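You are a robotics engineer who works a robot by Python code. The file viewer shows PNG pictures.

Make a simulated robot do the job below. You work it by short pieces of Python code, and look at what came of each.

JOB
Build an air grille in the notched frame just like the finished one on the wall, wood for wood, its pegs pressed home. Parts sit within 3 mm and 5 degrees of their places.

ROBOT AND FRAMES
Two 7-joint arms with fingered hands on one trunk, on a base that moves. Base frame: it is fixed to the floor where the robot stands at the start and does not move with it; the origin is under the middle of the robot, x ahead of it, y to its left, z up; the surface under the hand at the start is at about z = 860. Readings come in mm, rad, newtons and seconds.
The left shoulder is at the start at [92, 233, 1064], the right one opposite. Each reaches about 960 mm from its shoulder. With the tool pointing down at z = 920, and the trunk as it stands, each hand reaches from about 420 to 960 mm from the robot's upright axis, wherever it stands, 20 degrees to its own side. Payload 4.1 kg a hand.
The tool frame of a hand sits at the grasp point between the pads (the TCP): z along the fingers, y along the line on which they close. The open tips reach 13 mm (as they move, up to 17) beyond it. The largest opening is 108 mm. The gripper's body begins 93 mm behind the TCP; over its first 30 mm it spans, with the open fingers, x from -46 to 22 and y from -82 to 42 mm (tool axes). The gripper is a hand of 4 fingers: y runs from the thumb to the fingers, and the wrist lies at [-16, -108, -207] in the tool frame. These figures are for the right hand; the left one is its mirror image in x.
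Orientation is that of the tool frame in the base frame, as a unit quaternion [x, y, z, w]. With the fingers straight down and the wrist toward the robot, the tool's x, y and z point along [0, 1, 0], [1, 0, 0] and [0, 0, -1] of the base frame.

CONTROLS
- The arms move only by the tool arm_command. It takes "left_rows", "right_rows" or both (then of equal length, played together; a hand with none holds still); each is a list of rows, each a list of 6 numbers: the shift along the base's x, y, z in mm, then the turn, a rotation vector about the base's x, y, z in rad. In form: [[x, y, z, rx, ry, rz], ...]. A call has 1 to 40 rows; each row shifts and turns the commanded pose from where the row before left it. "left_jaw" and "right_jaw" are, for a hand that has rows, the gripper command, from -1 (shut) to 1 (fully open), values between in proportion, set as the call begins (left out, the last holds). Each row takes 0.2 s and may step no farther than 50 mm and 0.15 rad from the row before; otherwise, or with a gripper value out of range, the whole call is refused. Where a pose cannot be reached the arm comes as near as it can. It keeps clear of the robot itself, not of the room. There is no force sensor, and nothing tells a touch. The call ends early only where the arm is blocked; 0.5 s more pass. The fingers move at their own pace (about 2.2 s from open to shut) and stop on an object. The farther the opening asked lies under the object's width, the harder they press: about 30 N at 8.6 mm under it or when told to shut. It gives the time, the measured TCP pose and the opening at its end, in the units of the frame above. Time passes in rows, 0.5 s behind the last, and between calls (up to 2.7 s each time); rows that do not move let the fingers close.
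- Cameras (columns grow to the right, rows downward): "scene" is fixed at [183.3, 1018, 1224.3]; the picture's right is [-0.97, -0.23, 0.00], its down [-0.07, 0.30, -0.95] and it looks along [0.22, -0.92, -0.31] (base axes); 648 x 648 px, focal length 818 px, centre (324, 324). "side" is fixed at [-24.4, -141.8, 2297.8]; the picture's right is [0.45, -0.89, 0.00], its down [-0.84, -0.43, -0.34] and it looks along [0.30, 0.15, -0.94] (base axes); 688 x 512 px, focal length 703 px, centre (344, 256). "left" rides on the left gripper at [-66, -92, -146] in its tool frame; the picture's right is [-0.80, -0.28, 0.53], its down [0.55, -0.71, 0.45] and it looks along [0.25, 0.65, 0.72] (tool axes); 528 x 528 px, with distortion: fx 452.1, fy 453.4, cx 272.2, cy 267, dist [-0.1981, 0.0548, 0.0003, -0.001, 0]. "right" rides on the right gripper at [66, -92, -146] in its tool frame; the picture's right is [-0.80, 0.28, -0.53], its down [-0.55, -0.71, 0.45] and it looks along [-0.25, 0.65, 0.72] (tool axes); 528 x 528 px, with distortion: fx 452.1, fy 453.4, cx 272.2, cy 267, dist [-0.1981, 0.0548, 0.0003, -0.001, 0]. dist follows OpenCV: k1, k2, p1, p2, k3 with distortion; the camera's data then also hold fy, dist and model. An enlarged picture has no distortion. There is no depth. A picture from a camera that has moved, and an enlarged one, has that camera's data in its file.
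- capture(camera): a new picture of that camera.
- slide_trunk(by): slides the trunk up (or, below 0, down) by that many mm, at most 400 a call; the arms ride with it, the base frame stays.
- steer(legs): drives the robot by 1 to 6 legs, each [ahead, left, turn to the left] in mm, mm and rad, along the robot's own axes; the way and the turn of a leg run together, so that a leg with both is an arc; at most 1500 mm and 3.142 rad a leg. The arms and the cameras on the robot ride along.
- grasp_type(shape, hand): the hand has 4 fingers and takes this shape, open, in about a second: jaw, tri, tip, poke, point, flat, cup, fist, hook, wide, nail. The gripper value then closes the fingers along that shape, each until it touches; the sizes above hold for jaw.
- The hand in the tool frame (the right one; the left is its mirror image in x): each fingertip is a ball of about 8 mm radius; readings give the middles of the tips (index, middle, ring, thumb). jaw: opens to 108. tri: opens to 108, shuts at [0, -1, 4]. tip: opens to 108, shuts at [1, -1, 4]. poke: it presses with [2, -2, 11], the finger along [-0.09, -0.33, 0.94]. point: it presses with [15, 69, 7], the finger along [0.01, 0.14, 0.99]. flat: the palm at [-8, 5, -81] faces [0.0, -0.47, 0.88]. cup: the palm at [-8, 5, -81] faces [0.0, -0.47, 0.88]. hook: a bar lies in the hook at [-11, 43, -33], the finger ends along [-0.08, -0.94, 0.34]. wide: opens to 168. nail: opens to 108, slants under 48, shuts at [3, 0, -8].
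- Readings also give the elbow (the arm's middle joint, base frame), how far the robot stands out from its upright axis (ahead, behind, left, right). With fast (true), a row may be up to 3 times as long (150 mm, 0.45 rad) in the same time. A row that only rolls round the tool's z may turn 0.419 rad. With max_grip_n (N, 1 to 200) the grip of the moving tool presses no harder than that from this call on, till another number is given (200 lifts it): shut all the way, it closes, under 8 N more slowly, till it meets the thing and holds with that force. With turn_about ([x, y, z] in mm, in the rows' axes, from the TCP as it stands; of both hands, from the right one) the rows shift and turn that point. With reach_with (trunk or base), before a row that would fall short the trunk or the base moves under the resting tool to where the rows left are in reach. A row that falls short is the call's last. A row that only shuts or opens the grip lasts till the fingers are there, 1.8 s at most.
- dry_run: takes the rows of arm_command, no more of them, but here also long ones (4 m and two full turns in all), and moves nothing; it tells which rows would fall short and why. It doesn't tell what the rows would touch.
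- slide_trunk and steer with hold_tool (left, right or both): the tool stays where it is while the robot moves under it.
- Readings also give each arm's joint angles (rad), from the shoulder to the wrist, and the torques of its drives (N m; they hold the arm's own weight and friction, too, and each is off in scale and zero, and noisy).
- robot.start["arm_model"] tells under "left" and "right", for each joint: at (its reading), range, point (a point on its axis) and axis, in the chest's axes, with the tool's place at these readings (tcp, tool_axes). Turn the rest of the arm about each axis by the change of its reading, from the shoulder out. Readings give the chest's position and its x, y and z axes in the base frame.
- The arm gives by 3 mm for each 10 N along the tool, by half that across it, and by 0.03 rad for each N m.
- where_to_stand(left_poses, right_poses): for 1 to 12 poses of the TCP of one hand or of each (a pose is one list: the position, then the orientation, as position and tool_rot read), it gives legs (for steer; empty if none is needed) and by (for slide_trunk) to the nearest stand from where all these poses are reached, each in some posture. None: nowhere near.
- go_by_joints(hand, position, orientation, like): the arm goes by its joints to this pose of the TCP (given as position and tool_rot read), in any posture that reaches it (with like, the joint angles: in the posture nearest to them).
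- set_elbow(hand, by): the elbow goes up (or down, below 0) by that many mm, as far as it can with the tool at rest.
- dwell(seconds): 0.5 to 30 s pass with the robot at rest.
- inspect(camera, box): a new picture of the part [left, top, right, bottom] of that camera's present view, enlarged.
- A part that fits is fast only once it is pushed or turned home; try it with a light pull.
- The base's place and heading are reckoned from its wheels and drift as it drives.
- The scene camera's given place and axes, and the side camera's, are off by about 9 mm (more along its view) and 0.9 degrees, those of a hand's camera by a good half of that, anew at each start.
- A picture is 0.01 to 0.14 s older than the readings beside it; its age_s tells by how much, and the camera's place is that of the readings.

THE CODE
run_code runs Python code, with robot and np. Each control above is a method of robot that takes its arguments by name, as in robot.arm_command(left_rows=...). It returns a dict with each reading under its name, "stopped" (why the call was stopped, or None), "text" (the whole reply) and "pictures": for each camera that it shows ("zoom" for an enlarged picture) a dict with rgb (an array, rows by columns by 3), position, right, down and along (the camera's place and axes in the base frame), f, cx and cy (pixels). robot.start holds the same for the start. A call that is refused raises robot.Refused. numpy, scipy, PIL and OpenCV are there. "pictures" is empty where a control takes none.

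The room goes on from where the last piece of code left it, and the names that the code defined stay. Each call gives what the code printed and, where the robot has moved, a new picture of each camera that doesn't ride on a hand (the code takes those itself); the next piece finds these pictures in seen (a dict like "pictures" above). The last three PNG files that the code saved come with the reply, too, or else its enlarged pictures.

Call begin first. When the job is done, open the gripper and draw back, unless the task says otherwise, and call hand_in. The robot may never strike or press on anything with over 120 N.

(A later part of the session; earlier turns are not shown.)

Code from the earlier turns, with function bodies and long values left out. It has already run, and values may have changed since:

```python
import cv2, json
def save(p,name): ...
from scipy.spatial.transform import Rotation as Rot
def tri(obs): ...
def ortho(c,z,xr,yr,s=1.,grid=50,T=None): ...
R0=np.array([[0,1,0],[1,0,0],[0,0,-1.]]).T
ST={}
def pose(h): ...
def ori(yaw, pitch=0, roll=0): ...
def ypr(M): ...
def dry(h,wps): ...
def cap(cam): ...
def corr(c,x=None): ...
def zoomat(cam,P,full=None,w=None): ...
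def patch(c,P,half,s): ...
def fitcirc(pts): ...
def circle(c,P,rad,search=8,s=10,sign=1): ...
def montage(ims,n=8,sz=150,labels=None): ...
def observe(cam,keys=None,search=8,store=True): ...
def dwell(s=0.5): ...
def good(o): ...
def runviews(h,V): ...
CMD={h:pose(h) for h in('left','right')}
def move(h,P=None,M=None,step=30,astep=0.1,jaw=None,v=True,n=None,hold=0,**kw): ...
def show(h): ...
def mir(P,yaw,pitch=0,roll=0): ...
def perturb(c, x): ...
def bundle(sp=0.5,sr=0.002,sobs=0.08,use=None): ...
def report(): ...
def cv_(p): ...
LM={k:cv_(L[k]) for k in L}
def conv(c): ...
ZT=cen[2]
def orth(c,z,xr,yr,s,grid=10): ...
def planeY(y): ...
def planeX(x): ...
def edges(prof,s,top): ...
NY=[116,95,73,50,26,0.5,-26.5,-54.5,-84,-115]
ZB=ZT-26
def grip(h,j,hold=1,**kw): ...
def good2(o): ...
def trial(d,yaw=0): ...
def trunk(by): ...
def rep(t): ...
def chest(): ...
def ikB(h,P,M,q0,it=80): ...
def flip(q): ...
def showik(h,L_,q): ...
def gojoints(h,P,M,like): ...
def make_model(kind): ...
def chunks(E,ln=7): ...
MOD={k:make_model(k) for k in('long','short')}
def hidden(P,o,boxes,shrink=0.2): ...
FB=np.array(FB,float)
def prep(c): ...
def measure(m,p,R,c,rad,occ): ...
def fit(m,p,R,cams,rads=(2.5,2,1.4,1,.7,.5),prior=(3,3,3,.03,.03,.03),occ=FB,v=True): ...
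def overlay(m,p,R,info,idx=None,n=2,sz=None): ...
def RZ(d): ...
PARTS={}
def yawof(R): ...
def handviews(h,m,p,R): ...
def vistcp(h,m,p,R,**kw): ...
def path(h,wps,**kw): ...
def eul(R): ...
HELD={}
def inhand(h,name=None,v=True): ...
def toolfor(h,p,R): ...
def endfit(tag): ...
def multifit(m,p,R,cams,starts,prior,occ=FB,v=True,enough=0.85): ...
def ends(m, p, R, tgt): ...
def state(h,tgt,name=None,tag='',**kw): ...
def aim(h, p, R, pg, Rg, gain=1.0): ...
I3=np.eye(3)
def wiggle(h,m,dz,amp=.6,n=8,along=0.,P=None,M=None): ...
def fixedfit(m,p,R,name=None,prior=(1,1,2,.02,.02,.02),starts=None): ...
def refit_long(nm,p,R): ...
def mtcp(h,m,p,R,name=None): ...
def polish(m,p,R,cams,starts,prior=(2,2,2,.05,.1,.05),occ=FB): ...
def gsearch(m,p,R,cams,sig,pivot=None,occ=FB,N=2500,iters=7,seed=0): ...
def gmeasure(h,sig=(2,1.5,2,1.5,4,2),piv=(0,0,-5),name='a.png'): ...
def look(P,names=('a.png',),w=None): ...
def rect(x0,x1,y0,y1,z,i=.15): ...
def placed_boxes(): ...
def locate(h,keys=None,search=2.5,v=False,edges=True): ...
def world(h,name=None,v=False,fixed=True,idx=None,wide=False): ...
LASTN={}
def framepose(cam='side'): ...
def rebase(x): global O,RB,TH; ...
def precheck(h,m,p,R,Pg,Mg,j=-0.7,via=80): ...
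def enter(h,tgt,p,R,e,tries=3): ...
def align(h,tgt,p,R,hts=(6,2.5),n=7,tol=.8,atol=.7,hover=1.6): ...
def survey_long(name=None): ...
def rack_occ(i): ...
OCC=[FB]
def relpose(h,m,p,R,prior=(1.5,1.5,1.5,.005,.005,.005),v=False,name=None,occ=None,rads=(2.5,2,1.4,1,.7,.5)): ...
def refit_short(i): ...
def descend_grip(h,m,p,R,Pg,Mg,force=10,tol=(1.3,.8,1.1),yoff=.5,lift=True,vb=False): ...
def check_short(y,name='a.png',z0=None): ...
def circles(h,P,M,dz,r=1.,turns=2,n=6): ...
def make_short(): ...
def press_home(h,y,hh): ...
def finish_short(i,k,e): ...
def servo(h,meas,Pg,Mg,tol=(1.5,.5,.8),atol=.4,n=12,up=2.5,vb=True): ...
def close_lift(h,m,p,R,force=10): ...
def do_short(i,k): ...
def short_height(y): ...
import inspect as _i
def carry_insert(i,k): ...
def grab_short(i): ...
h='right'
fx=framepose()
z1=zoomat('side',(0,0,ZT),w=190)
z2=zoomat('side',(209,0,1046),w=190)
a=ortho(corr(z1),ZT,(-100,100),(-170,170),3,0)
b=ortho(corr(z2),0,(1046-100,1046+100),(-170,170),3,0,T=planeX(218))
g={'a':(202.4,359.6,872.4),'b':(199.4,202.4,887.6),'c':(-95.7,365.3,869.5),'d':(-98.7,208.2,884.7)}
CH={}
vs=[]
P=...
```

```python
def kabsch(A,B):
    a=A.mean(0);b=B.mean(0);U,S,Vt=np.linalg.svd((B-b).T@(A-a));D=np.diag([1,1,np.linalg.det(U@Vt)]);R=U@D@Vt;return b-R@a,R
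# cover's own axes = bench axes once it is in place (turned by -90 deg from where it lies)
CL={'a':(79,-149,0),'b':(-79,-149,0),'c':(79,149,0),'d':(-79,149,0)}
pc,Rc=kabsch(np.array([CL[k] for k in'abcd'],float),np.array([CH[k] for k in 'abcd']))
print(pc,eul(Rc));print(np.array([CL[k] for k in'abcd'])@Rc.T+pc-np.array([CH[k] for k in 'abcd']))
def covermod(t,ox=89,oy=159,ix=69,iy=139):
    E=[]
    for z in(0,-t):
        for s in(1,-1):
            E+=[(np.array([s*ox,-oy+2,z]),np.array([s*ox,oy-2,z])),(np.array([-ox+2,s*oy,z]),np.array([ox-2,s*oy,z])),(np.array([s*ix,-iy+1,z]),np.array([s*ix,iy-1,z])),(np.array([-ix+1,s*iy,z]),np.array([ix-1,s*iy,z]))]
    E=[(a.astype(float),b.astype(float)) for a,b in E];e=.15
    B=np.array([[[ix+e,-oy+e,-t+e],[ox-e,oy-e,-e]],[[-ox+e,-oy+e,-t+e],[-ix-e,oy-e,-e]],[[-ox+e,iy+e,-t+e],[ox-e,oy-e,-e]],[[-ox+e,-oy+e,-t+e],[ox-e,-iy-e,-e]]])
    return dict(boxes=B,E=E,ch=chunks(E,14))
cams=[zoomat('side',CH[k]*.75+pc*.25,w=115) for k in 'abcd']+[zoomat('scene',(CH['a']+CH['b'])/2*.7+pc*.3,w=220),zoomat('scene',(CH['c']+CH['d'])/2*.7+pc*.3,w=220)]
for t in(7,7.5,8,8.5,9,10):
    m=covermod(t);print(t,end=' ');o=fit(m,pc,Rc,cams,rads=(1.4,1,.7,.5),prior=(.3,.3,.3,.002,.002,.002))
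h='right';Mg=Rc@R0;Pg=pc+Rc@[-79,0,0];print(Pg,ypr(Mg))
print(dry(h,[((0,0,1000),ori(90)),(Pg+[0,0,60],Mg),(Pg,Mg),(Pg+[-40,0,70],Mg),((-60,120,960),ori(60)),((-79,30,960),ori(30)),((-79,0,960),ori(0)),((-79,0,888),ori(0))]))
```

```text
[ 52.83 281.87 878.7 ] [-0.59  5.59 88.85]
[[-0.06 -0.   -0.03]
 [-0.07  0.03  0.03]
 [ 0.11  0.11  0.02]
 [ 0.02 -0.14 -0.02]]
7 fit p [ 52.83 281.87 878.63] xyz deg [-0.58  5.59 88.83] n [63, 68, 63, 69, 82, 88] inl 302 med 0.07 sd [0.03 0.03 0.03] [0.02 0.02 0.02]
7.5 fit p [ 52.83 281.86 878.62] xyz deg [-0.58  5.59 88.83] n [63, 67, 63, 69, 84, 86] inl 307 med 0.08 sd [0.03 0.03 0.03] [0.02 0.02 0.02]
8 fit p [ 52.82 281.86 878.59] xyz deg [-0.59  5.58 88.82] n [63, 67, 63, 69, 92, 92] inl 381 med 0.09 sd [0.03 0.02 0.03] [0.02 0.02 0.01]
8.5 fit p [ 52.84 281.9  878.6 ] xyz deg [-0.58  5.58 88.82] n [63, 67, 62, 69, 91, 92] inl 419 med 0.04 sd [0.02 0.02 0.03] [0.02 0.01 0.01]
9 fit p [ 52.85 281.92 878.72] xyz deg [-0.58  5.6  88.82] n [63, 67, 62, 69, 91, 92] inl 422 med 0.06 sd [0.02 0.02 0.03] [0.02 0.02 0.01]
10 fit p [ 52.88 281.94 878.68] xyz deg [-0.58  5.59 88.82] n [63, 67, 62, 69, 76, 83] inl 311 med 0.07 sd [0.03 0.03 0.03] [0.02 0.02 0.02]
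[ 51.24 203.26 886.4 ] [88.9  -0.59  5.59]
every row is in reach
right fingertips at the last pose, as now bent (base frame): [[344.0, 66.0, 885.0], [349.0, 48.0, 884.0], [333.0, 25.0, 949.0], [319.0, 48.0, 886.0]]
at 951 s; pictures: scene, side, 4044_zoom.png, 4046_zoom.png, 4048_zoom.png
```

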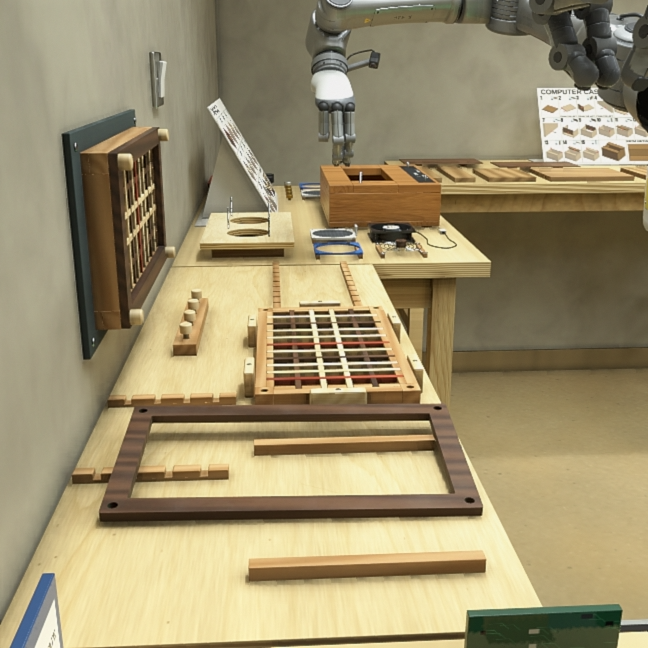

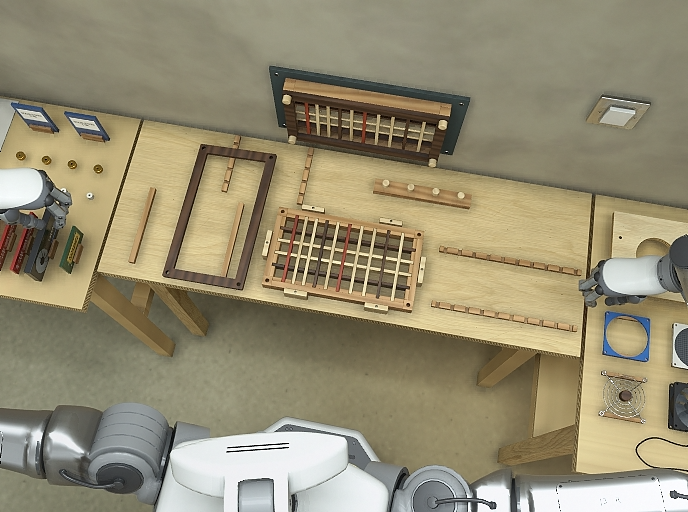

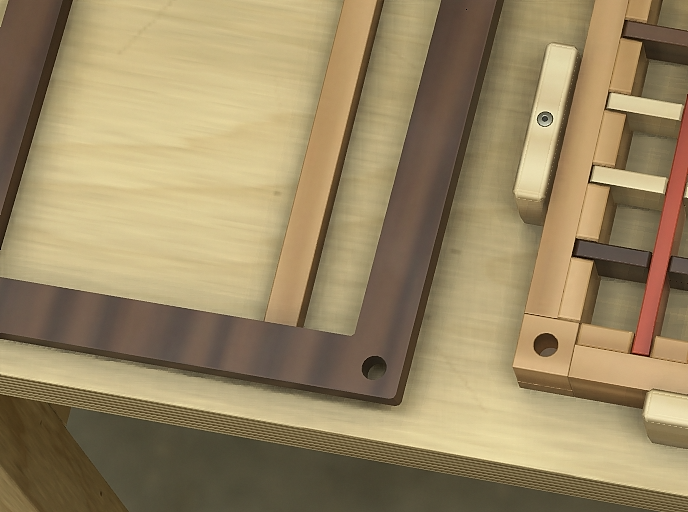

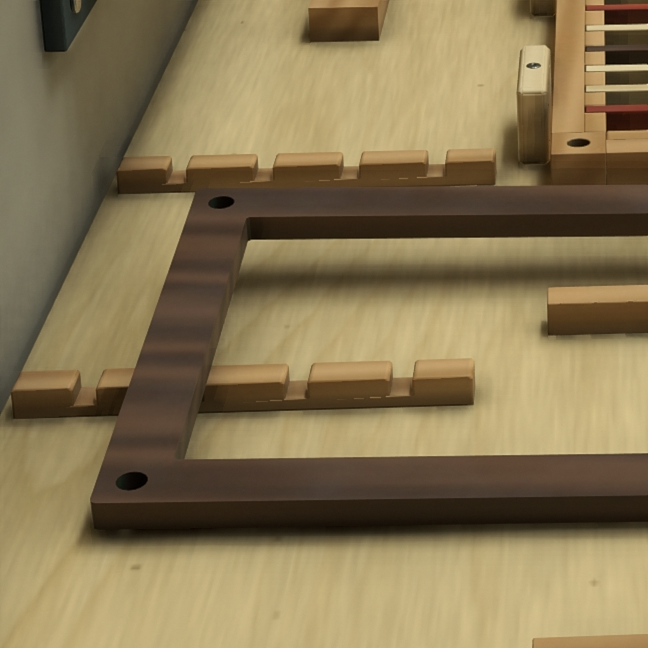

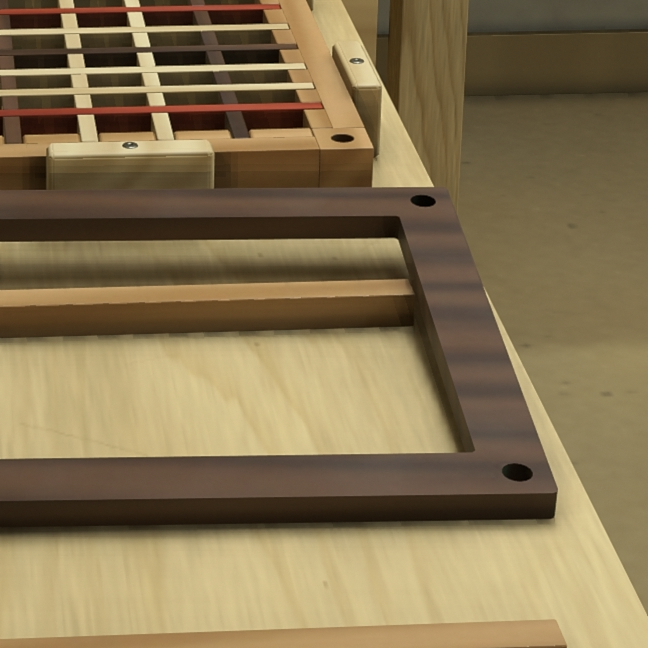

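```python
MOD['cover']=covermod(8.8);mc=MOD['cover']
pc,Rc,info=fit(mc,pc,Rc,cams,rads=(1.4,1,.7,.5),prior=(.3,.3,.3,.002,.002,.002));PARTS['C']=(pc,Rc)
h='right';Mg=Rc@R0;Pg=pc+Rc@[-79,0,0]
move(h,(0,-100,1000),ori(90),step=35,v=False);move(h,Pg+[-10,0,70],Mg,step=30)
for gp in(12,15,20,30):
    g_=grip(h,gp/54-1,hold=3);print(gp,g_,ST[h+'_fingertips'])
save(cap(h)['rgb'],'a.png')
```

```text
fit p [ 52.84 281.91 878.69] xyz deg [-0.58  5.6  88.82] n [63, 67, 62, 69, 91, 92] inl 432 med 0.05 sd [0.02 0.02 0.03] [0.02 0.01 0.01]
right P [ 44.  198.2 955.2] err [ 2.8 -5.1 -1.2] ypr [88.72 -0.64  5.41] gap 14.0 q [ 1.83  0.33 -1.71  1.49  1.99 -0.62 -0.21] elb [ -96. -179. 1300.]
12 12.8 [[8.8, 12.8, 4.8], [-9.3, 14.4, 5.0], [-27.3, -8.5, -60.7], [-0.4, -13.8, 3.2]]
15 16.2 [[9.6, 15.5, 3.8], [-8.7, 15.3, 4.3], [-27.3, -8.5, -60.7], [0.7, -16.0, 2.6]]
20 20.6 [[8.7, 16.6, 4.4], [-9.4, 17.5, 3.8], [-27.3, -8.5, -60.7], [-0.8, -17.8, 3.3]]
30 30.1 [[9.1, 22.5, 3.4], [-8.4, 21.9, 3.9], [-27.3, -8.5, -60.7], [-1.7, -23.2, 3.0]]
at 961 s; pictures: scene, side, a.png
```

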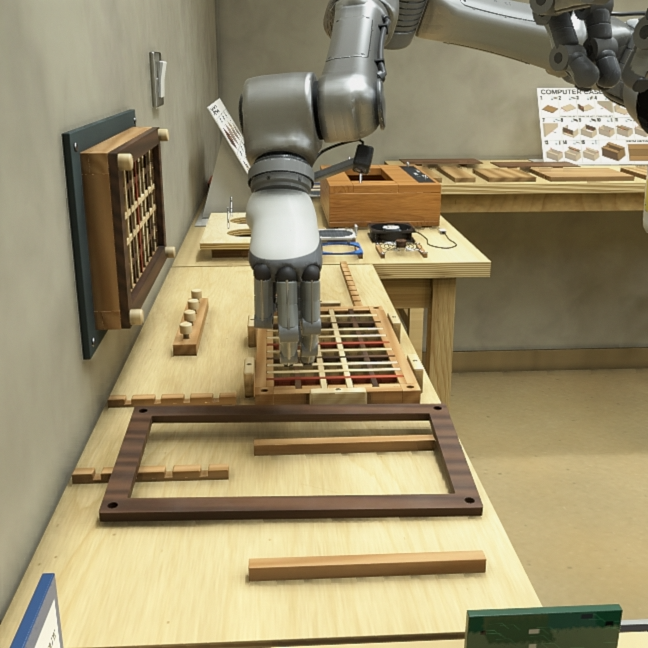

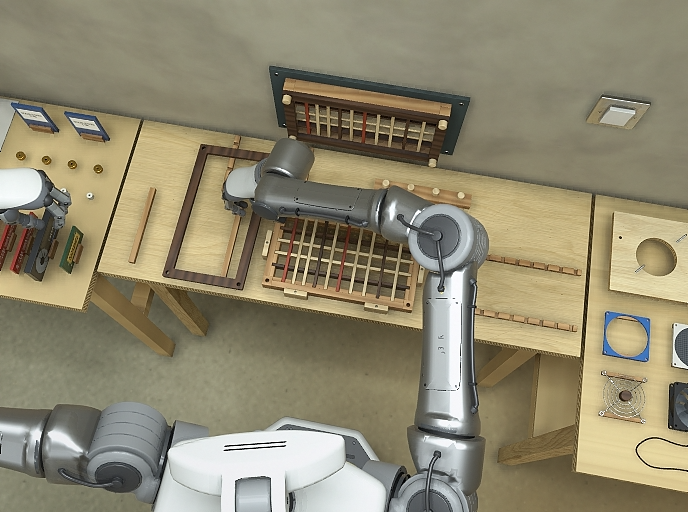

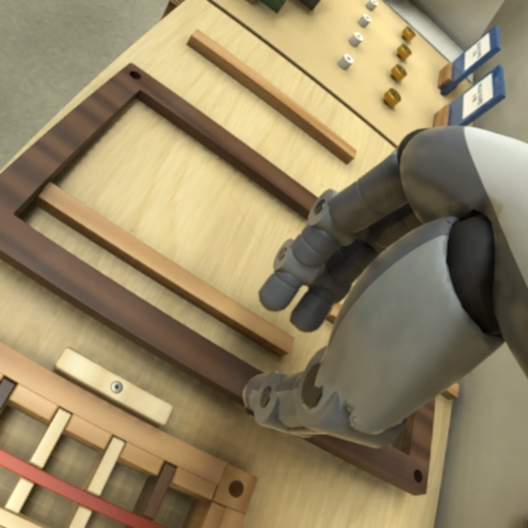

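```python
OCC[0]=FB
move(h,Pg+[0,0,26],Mg,step=10,v=False)
f=mtcp(h,mc,pc,Rc,'a.png');T,M=f();print(Mg.T@(T-Pg),ypr(M),CMD[h][0]-T)
T2,M2,x,nl=locate(h,v=True);print(Mg.T@(T2-Pg),ypr(M2))
```

```text
[ -5.14  -8.6  -24.7 ] [88.74 -0.61  5.43] [-4.76  6.24  0.53]
  loc ['hFL', 'sL'] [ 0.66 -1.03  0.4 ] [-0.01 -0.02  0.03] edges (53, np.float64(0.18))
[ -5.27  -8.68 -24.61] [88.75 -0.65  5.43]
at 962 s; pictures: scene, side, a.png
```

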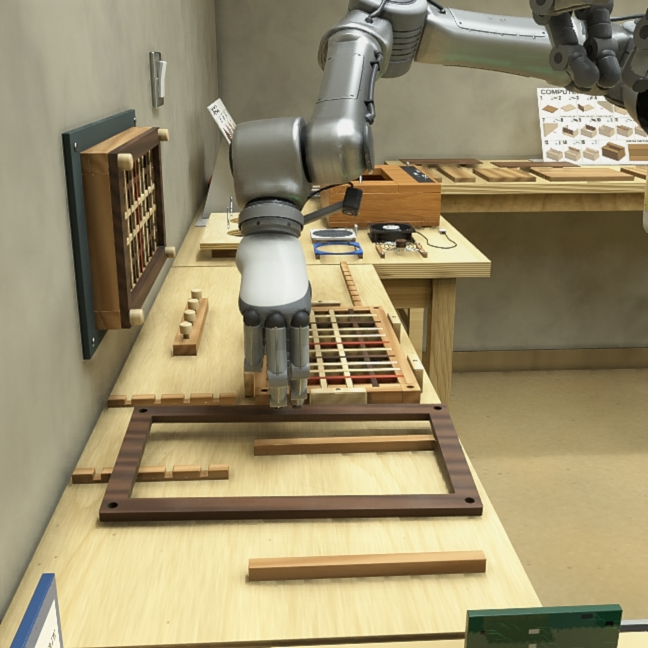

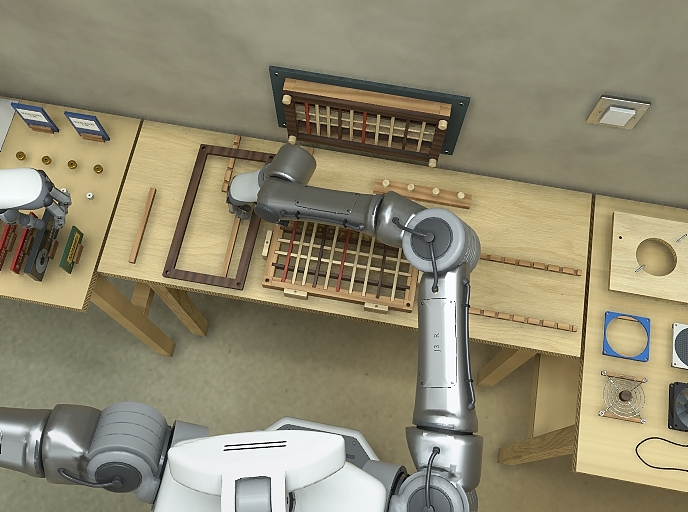

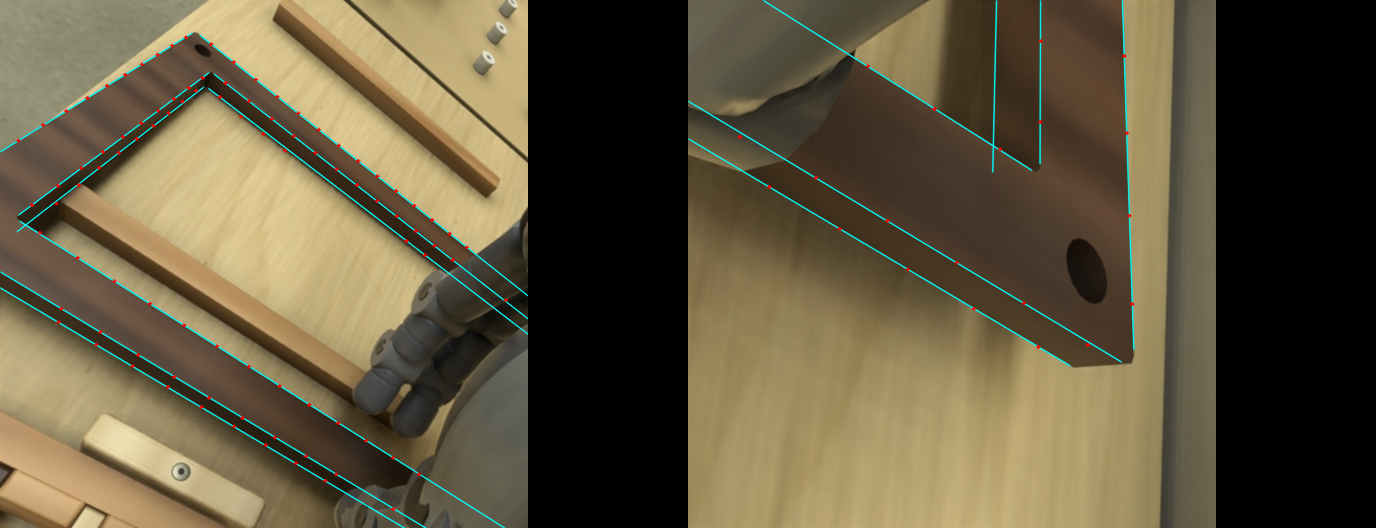

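```python
Pg=pc+Rc@[-79,.5,-.2]
bs=[CMD[h][0]-T]
for k in range(4):
    path(h,[(Pg+np.mean(bs,0)+Rc@[0,0,18-k*.7],Mg,4)]);T,M=f();bs.append(CMD[h][0]-T);e=Mg.T@(T-Pg);print(e)
    if abs(e[1])<1.5: break
assert abs(e[1])<2.5
b=np.mean(bs,0)
path(h,[(Pg+b+Rc@[0,0,5],Mg,7),(Pg+b,Mg,4)])
ok=servo(h,f,Pg,Mg,tol=(1.,1.2,.7),atol=.6,n=14);print(ok);show(h)
```

```text
[ -0.16   2.38 -19.2 ]
[ -0.23   2.6  -19.02]
[ -0.19   0.44 -16.33]
  servo err [ 0.51  0.32 -0.68] deg [ 0.23 -0.02 -0.24]
True
right P [ 49.8 204.2 886.4] err [ 4.1 -3.   0.6] ypr [88.72 -0.64  5.41] gap 30.1 q [ 1.73  0.25 -1.76  1.41  1.93 -0.57 -0.24] elb [ -87. -164. 1252.]
at 968 s; pictures: scene, side, a.png
```

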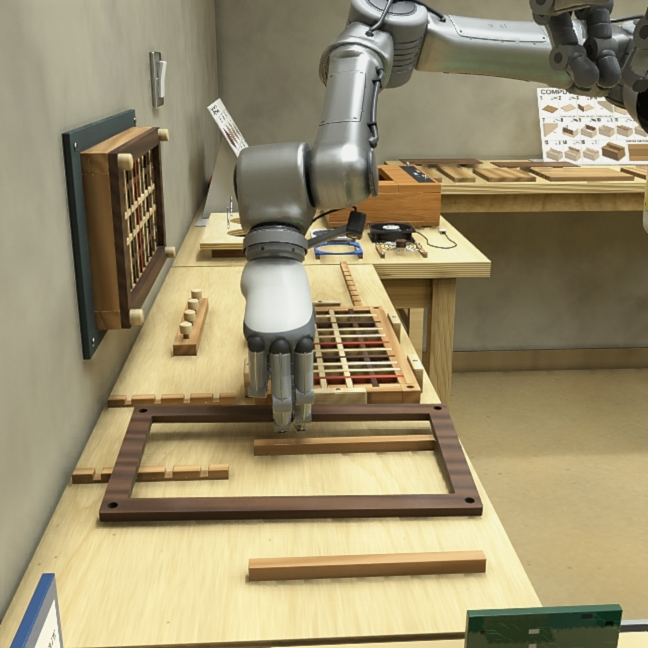

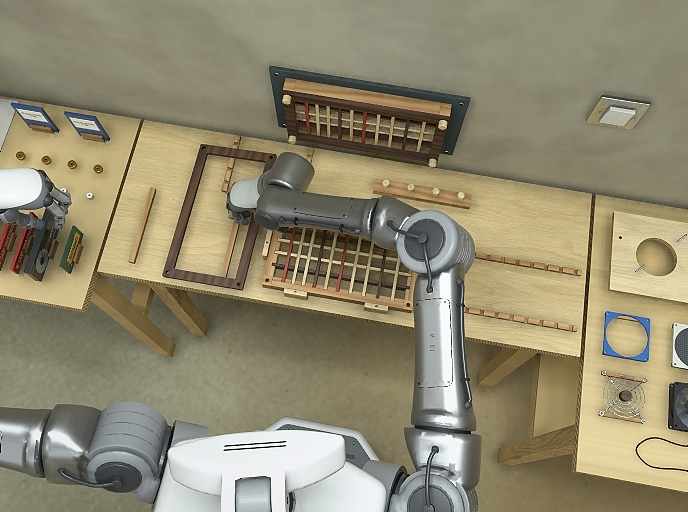

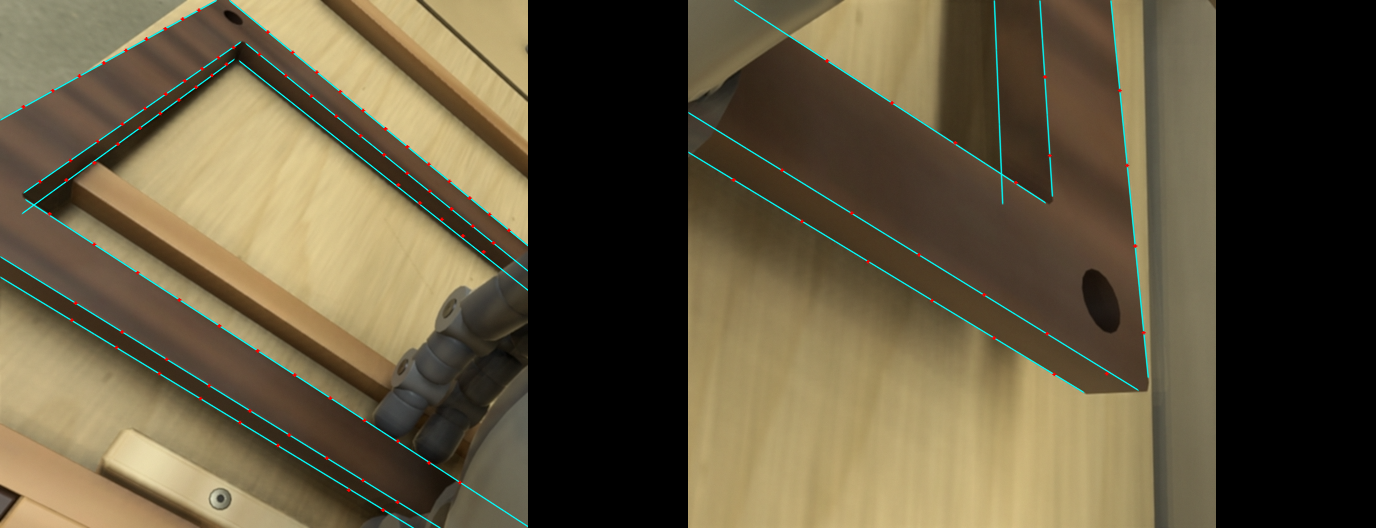

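```python
T,M=f();HELD[h]=(mc,M.T@(pc-T),M.T@Rc);LASTN.pop(h,None)
def cov_inhand(name=None,v=True):
    m,rp,rR=HELD[h];T,M=pose(h);p=T+M@rp;R=M@rR;cams=handviews(h,m,p,R);piv=np.array([-79,0,-4.])
    best=None
    for a in(0,1,-1,2,3,4.5,6,8):
        R1=R@Rot.from_euler('y',a,degrees=True).as_matrix();p1=p+R@piv-R1@piv
        o=fit(m,p1,R1,cams,prior=(4,4,4,.05,.05,.05),occ=None,v=False,rads=(4,3,2,1.4,1,.7,.5))
        if best is None or o[2]['inl']>best[2]['inl']: best=o
        if o[2]['inl']>.8*np.sum(o[2]['n']) and o[2]['inl']>70: break
    p,R,info=best;HELD[h]=(m,M.T@(p-T),M.T@R)
    if v: print('  grip point in tool',M.T@(p+R@[-79,0,0]-T),'deg',eul(R0@HELD[h][2]),info['n'],info['inl'],'med %.2f'%info['med'],'gap',ST[h+'_finger_gap'],'world',eul(R))
    if name: save(overlay(m,p,R,info,n=2),name)
    return p,R,info
grip(h,-1,hold=1,max_grip_n=7);print(ST[h+'_finger_gap']);grip(h,-1,hold=3,max_grip_n=20);print(ST[h+'_fingertips'])
cov_inhand()
P,M=CMD[h];path(h,[(P+[0,0,8],M,6)]);cov_inhand('a.png');print(ST[h+'_fingertips'])
```

```text
16.5
[[8.8, 14.3, 3.6], [-8.9, 13.5, 4.2], [-27.2, -4.8, -70.6], [0.1, -16.4, 3.0]]
  grip point in tool [-0.98 -1.8   0.44] deg [-0.01  0.23  0.08] [80, 24] 96 med 0.05 gap 15.3 world [-0.64  5.64 88.74]
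  grip point in tool [-0.05 -0.37  1.52] deg [ 0.63  2.99 -0.4 ] [80, 29] 106 med 0.05 gap 15.2 world [-0.04  8.51 88.22]
[[8.8, 14.9, 4.1], [-10.0, 14.4, 4.5], [-27.2, -4.8, -70.6], [0.1, -16.4, 3.0]]
at 972 s; pictures: scene, side, a.png
```

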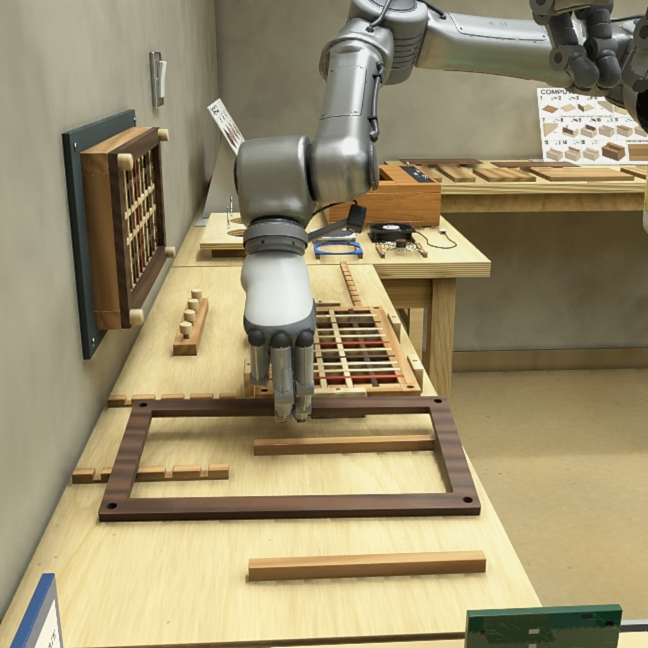

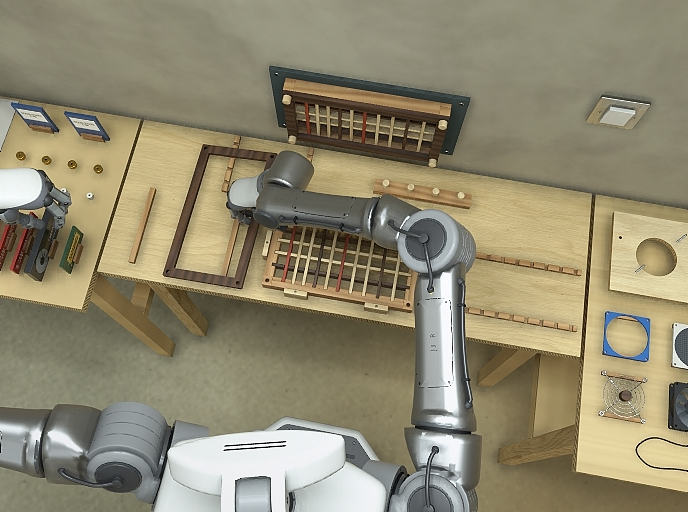

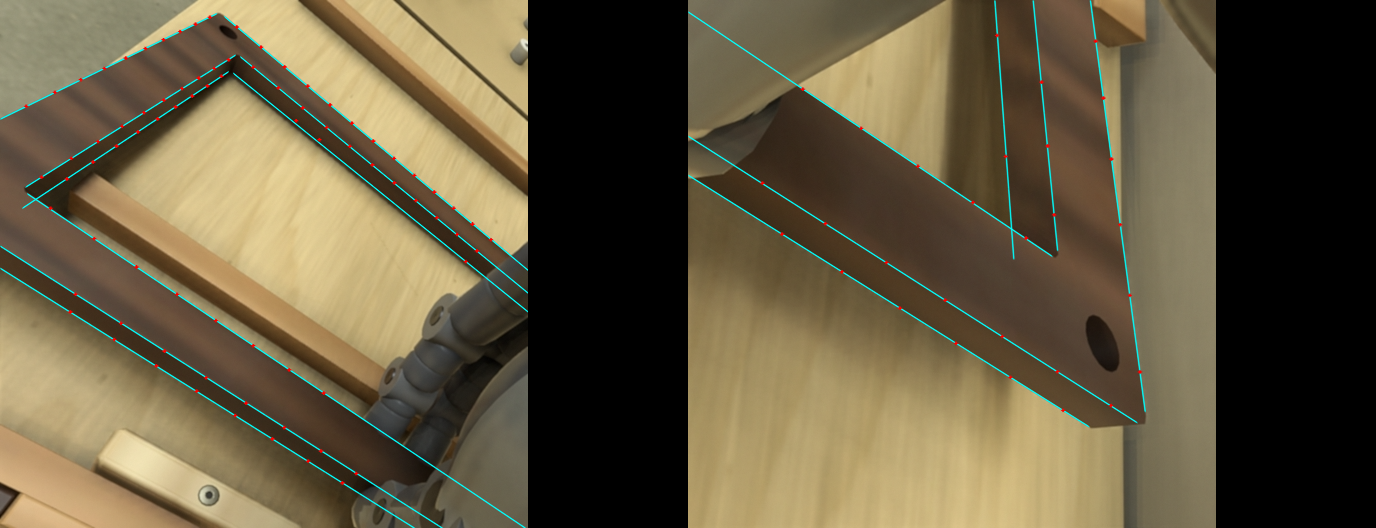

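```python
for k in range(2):
    P,M=CMD[h];path(h,[(P+[0,0,5],M,5)]);p,R,info=cov_inhand('a.png');print(ST[h+'_fingertips'],'far edge bottom z',(np.array([[89,159,-8.8],[89,-159,-8.8]])@R.T+p)[:,2]-ZB)
```

```text
grip point in tool [ 1.41 -1.5  -0.26] deg [ 0.18  3.95 -2.18] [89, 32] 121 med 0.05 gap 15.2 world [-0.65  9.56 86.3 ]
[[8.8, 14.9, 4.1], [-10.0, 14.4, 4.5], [-27.2, -4.8, -70.6], [0.1, -16.4, 3.0]] far edge bottom z [1.4  4.98]
  grip point in tool [ 0.56 -0.81  0.47] deg [ 0.12  4.93 -1.68] [91, 32] 122 med 0.05 gap 15.4 world [-0.67 10.55 86.79]
[[8.8, 14.9, 4.1], [-9.4, 14.4, 3.6], [-27.2, -4.8, -70.6], [0.5, -16.6, 2.5]] far edge bottom z [4.14 7.81]
at 975 s; pictures: scene, side, a.png
```

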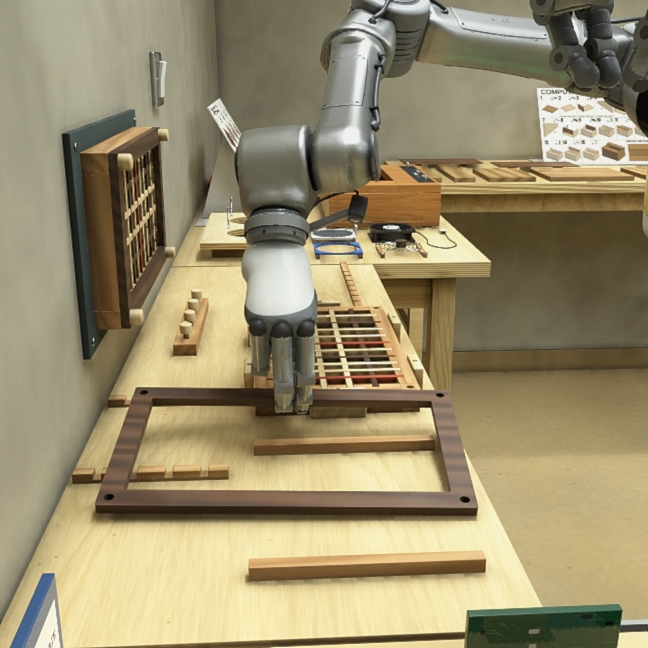

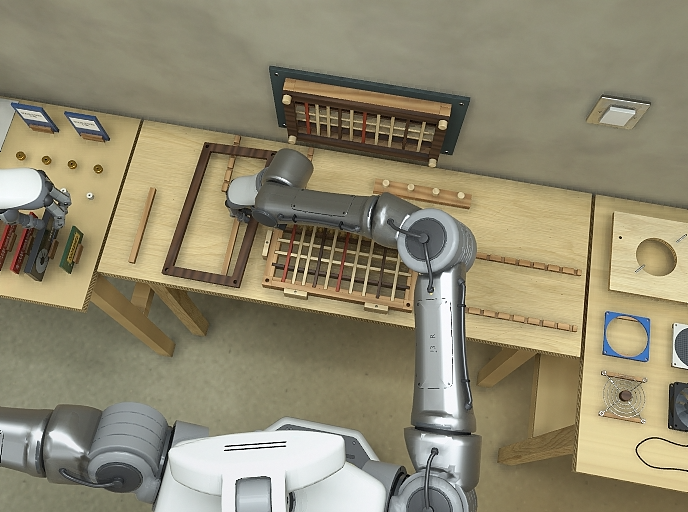

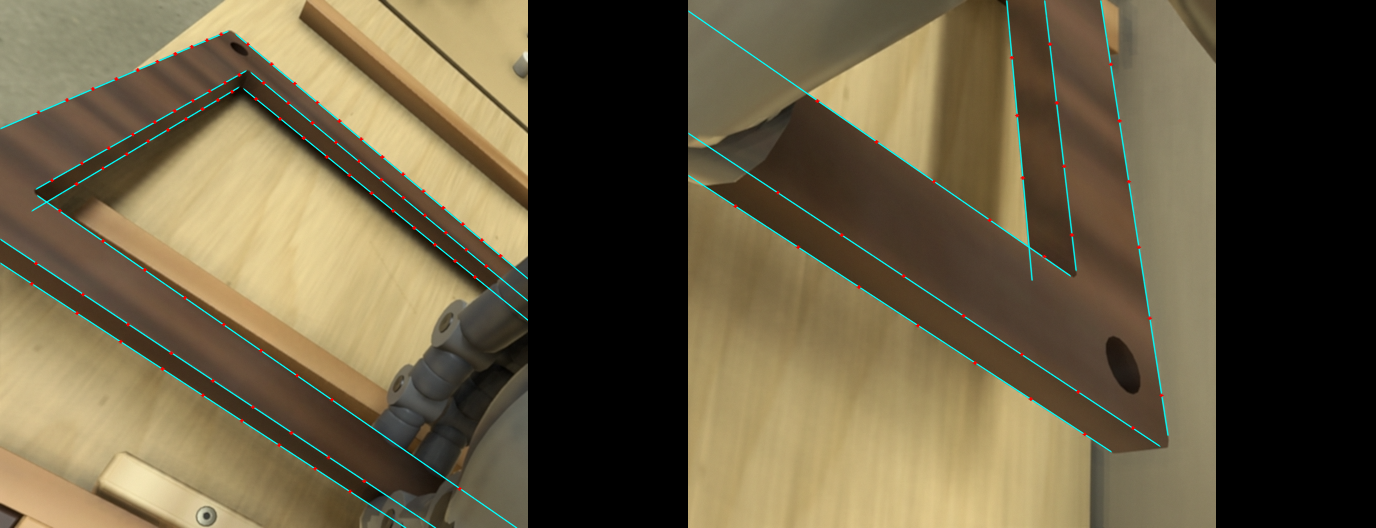

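```python
for k in range(2):
    dwell(2.5);p,R,info=cov_inhand('a.png');print(ST[h+'_fingertips'],'far edge bottom z',(np.array([[89,159,-8.8],[89,-159,-8.8]])@R.T+p)[:,2]-ZB)
```

```text
grip point in tool [ 0.46 -0.99  0.37] deg [-0.17  5.05 -1.7 ] [90, 32] 120 med 0.04 gap 15.7 world [-0.96 10.67 86.77]
[[8.8, 14.9, 4.1], [-9.4, 14.4, 3.6], [-27.2, -4.8, -70.6], [0.5, -16.6, 2.5]] far edge bottom z [2.74 7.97]
  grip point in tool [ 0.72 -1.14  0.37] deg [ 0.    5.07 -0.71] [88, 32] 120 med 0.04 gap 15.3 world [-0.69 10.7  87.77]
[[10.7, 14.4, 4.4], [-9.4, 14.4, 3.6], [-27.2, -4.8, -70.6], [0.5, -16.6, 2.5]] far edge bottom z [3.4  7.17]
at 980 s; pictures: scene, side, a.png
```

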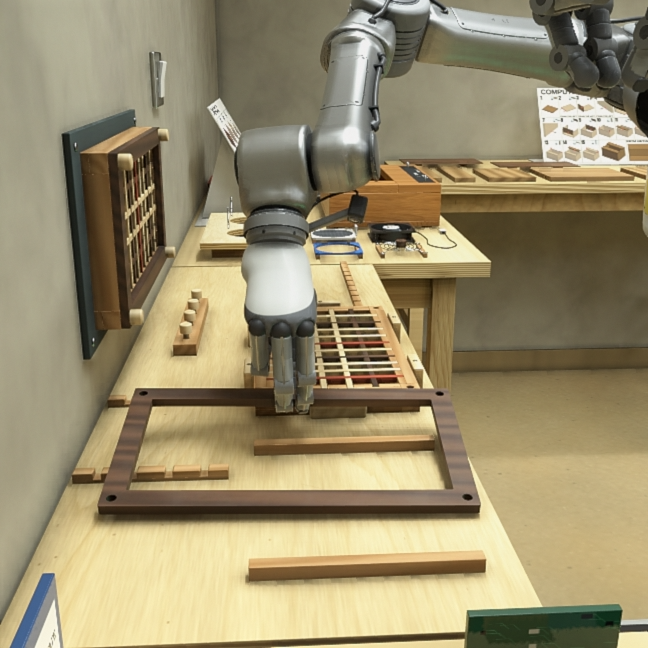

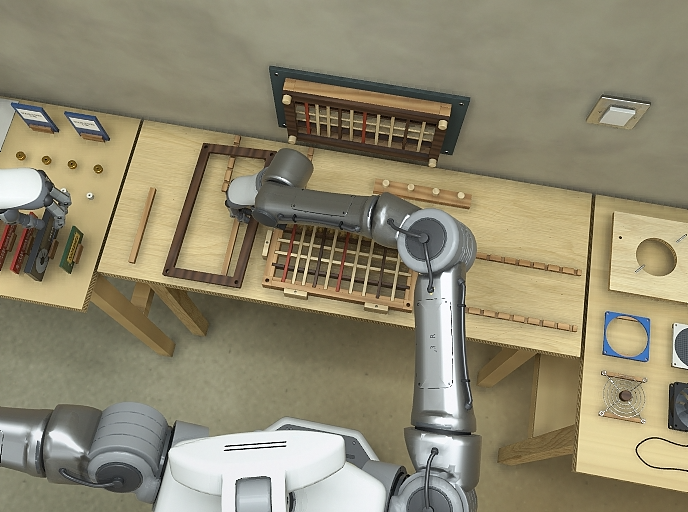

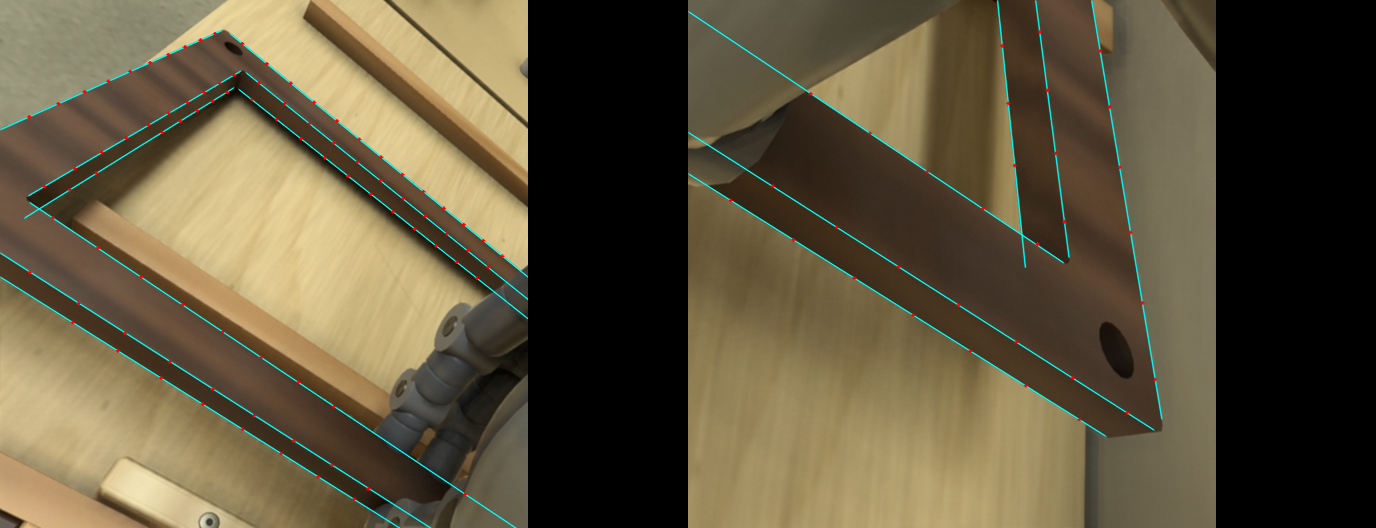

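```python
def smooth(h,P1,M1,n):
    P0,M0=CMD[h];w=Rot.from_matrix(M1@M0.T).as_rotvec();o=[]
    for k in range(1,n+1):
        s=.5-.5*np.cos(np.pi*k/n);o.append((P0+(P1-P0)*s,Rot.from_rotvec(w*s).as_matrix()@M0,1))
    return o
P1,M1=toolfor(h,(53,282,918),RZ(88));print(P1,ypr(M1));path(h,smooth(h,P1,M1,14));cov_inhand()
P1,M1=toolfor(h,(5,270,928),RZ(88));path(h,smooth(h,P1,M1,12));p,R,info=cov_inhand('a.png');print(p);show(h)
```

```text
[ 50.98 204.14 918.47] [88.7  -0.07 -5.07]
  grip point in tool [-1.07  0.31  1.61] deg [-0.    3.84  0.86] [71, 29] 84 med 0.10 gap 14.9 world [ 0.04 -1.16 89.54]
  grip point in tool [-1.63 -1.44 -1.06] deg [-0.38  3.41  0.63] [87, 24] 100 med 0.06 gap 16.6 world [-0.11 -0.56 87.69]
[ 10.39 263.76 930.31]
right P [  5.7 186.4 928.6] err [ 4.5 -4.3 -1. ] ypr [87.06  0.32 -3.97] gap 16.6 q [ 1.88  0.41 -1.91  1.74  1.87 -0.22 -0.01] elb [ -93. -204. 1321.]
at 986 s; pictures: scene, side, a.png
```

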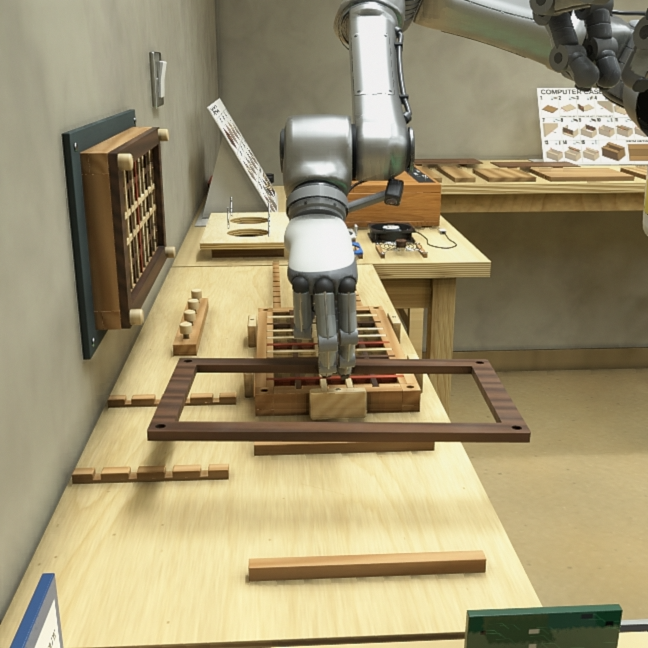

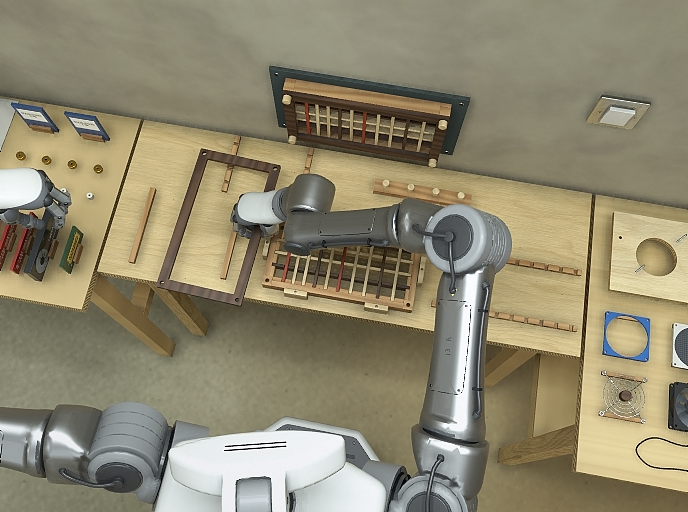

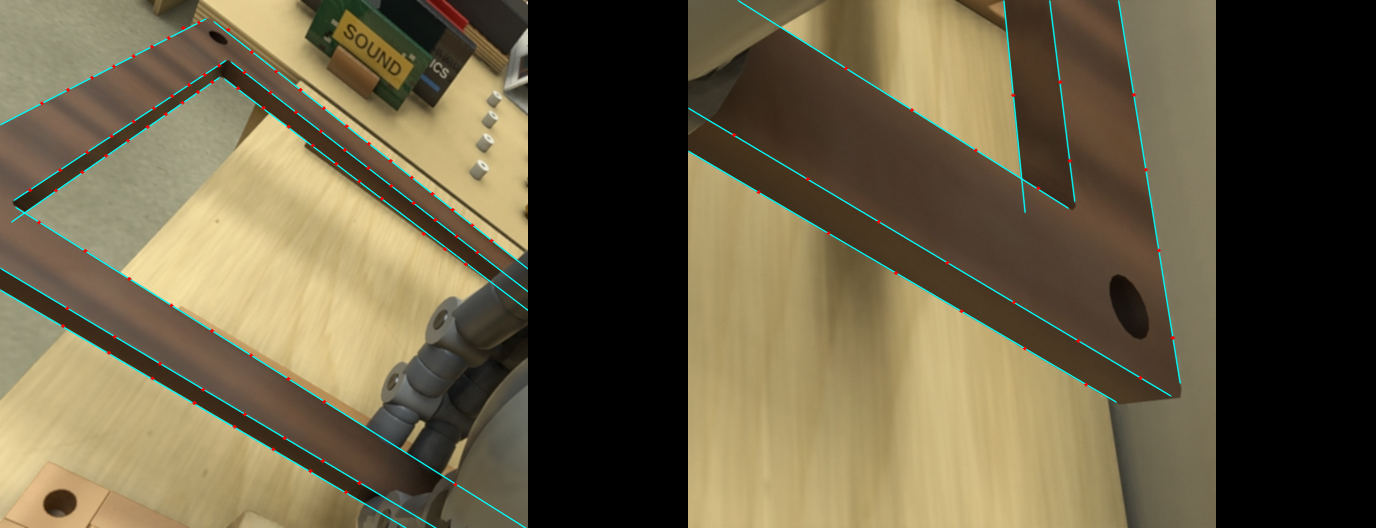

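```python
o=[];n=36
for k in range(1,n+1):
    s=.5-.5*np.cos(np.pi*k/n);P1,M1=toolfor(h,(5*(1-s)-8*np.sin(np.pi*s),270*(1-s),928),RZ(88*(1-s)));o.append((P1,M1,1))
print(dry(h,[(a,b) for a,b,c in o[3::4]]))
path(h,o[:18]);p,R,info=cov_inhand();print(p);show(h)
assert abs(eul(R)[1])<4
path(h,o[18:]);p,R,info=cov_inhand('a.png');print(p);show(h)
```

```text
every row is in reach
right fingertips at the last pose, as now bent (base frame): [[344.0, 68.0, 925.0], [349.0, 50.0, 926.0], [333.0, 26.0, 999.0], [318.0, 50.0, 924.0]]
  grip point in tool [-0.15 -1.98 -1.05] deg [-0.83  4.58 -1.16] [88, 26] 100 med 0.07 gap 16.1 world [-0.16  1.44 41.99]
[ -0.89 130.69 926.56]
right P [-58.2  79.4 927.6] err [ 4.1 -3.   0.6] ypr [43.14  0.6  -3.16] gap 16.1 q [ 1.42  0.68 -1.61  2.29  0.57 -1.1   1.43] elb [-105. -353. 1183.]
  grip point in tool [ 0.33 -2.74 -0.35] deg [-0.33  5.23 -0.9 ] [91, 32] 111 med 0.07 gap 16.7 world [-0.04  1.68 -1.61]
[  2.3   -5.14 925.37]
right P [-73.9  -3.3 927.5] err [ 3.6 -4.9  0.5] ypr [-0.72  0.23 -3.55] gap 16.7 q [ 1.34  0.64 -1.58  2.46  0.59 -1.78  2.08] elb [-104. -346. 1156.]
at 995 s; pictures: scene, side, a.png
```

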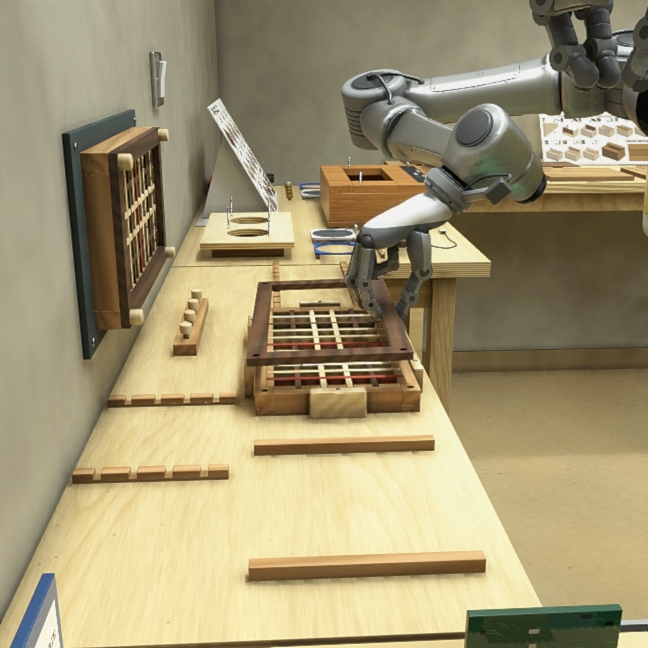

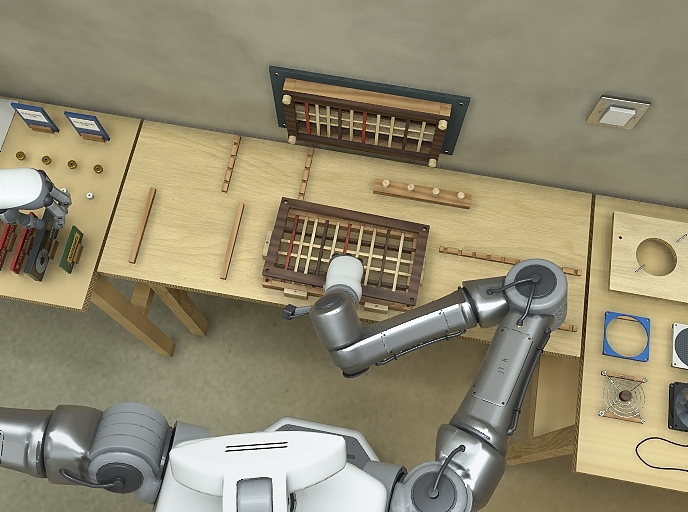

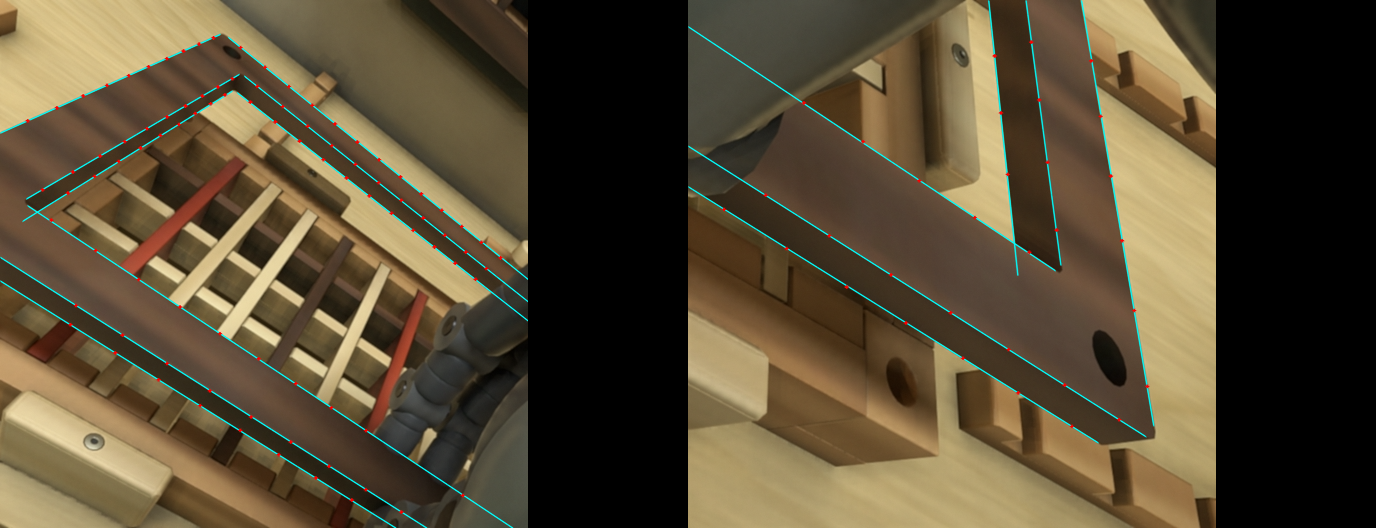

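```python
HC=np.array([[79,149,0],[79,-149,0],[-79,149,0],[-79,-149,0.]])
def cov_state(name=None,tag='',guess=None):
    if guess is None: p,R,_=cov_inhand(v=False)
    else: p,R=guess
    cams=[zoomat('side',p+R@[0,s*85,0],w=125) for s in(1,-1)]+[zoomat('scene',p+R@[0,120,0],w=200),zoomat('scene',p+R@[0,-100,0],w=160)]
    p,R,info=multifit(mc,p,R,cams,[(0,)*6,(0,2,0,0,0,0),(0,-2,0,0,0,0),(2,0,0,0,0,0),(-2,0,0,0,0,0)],(3,3,3,.02,.02,.02),v=False,enough=.8)
    e=(HC+[0,0,-8.8])@R.T+p-HC-[0,0,ZT]
    print(tag,'xy',p[:2],'deg',eul(R),'gap FL FR NL NR',e[:,2].round(1),'inl %d/%d'%(info['inl'],np.sum(info['n'])),'med %.2f'%info['med'],'cmd',CMD[h][0].round(1))
    if name: save(overlay(mc,p,R,info,n=2),name)
    return p,R,e
p,R,e=cov_state()
P,M=aim(h,p,R,(0,0,ZT+8.8+16),I3,1.);path(h,smooth(h,P,M,8));p,R,e=cov_state()
P,M=aim(h,p,R,(0,0,ZT+8.8+10),I3,.7);path(h,smooth(h,P,M,6));p,R,e=cov_state('a.png')
```

```text
xy [ 4.29 -5.36] deg [ 0.12  1.68 -1.59] gap FL FR NL NR [28.8 28.2 33.5 32.8] inl 365/405 med 0.07 cmd [-77.5   1.6 927. ]
 xy [0.54 2.  ] deg [1.01 0.82 0.94] gap FL FR NL NR [16.5 11.2 18.7 13.5] inl 370/448 med 0.07 cmd [-82.    4.7 909.8]
 xy [ 1.07 -0.31] deg [ 0.2   0.63 -0.38] gap FL FR NL NR [10.1  9.1 11.8 10.8] inl 381/442 med 0.09 cmd [-82.3   4.3 905.4]
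at 998 s; pictures: scene, side, a.png
```

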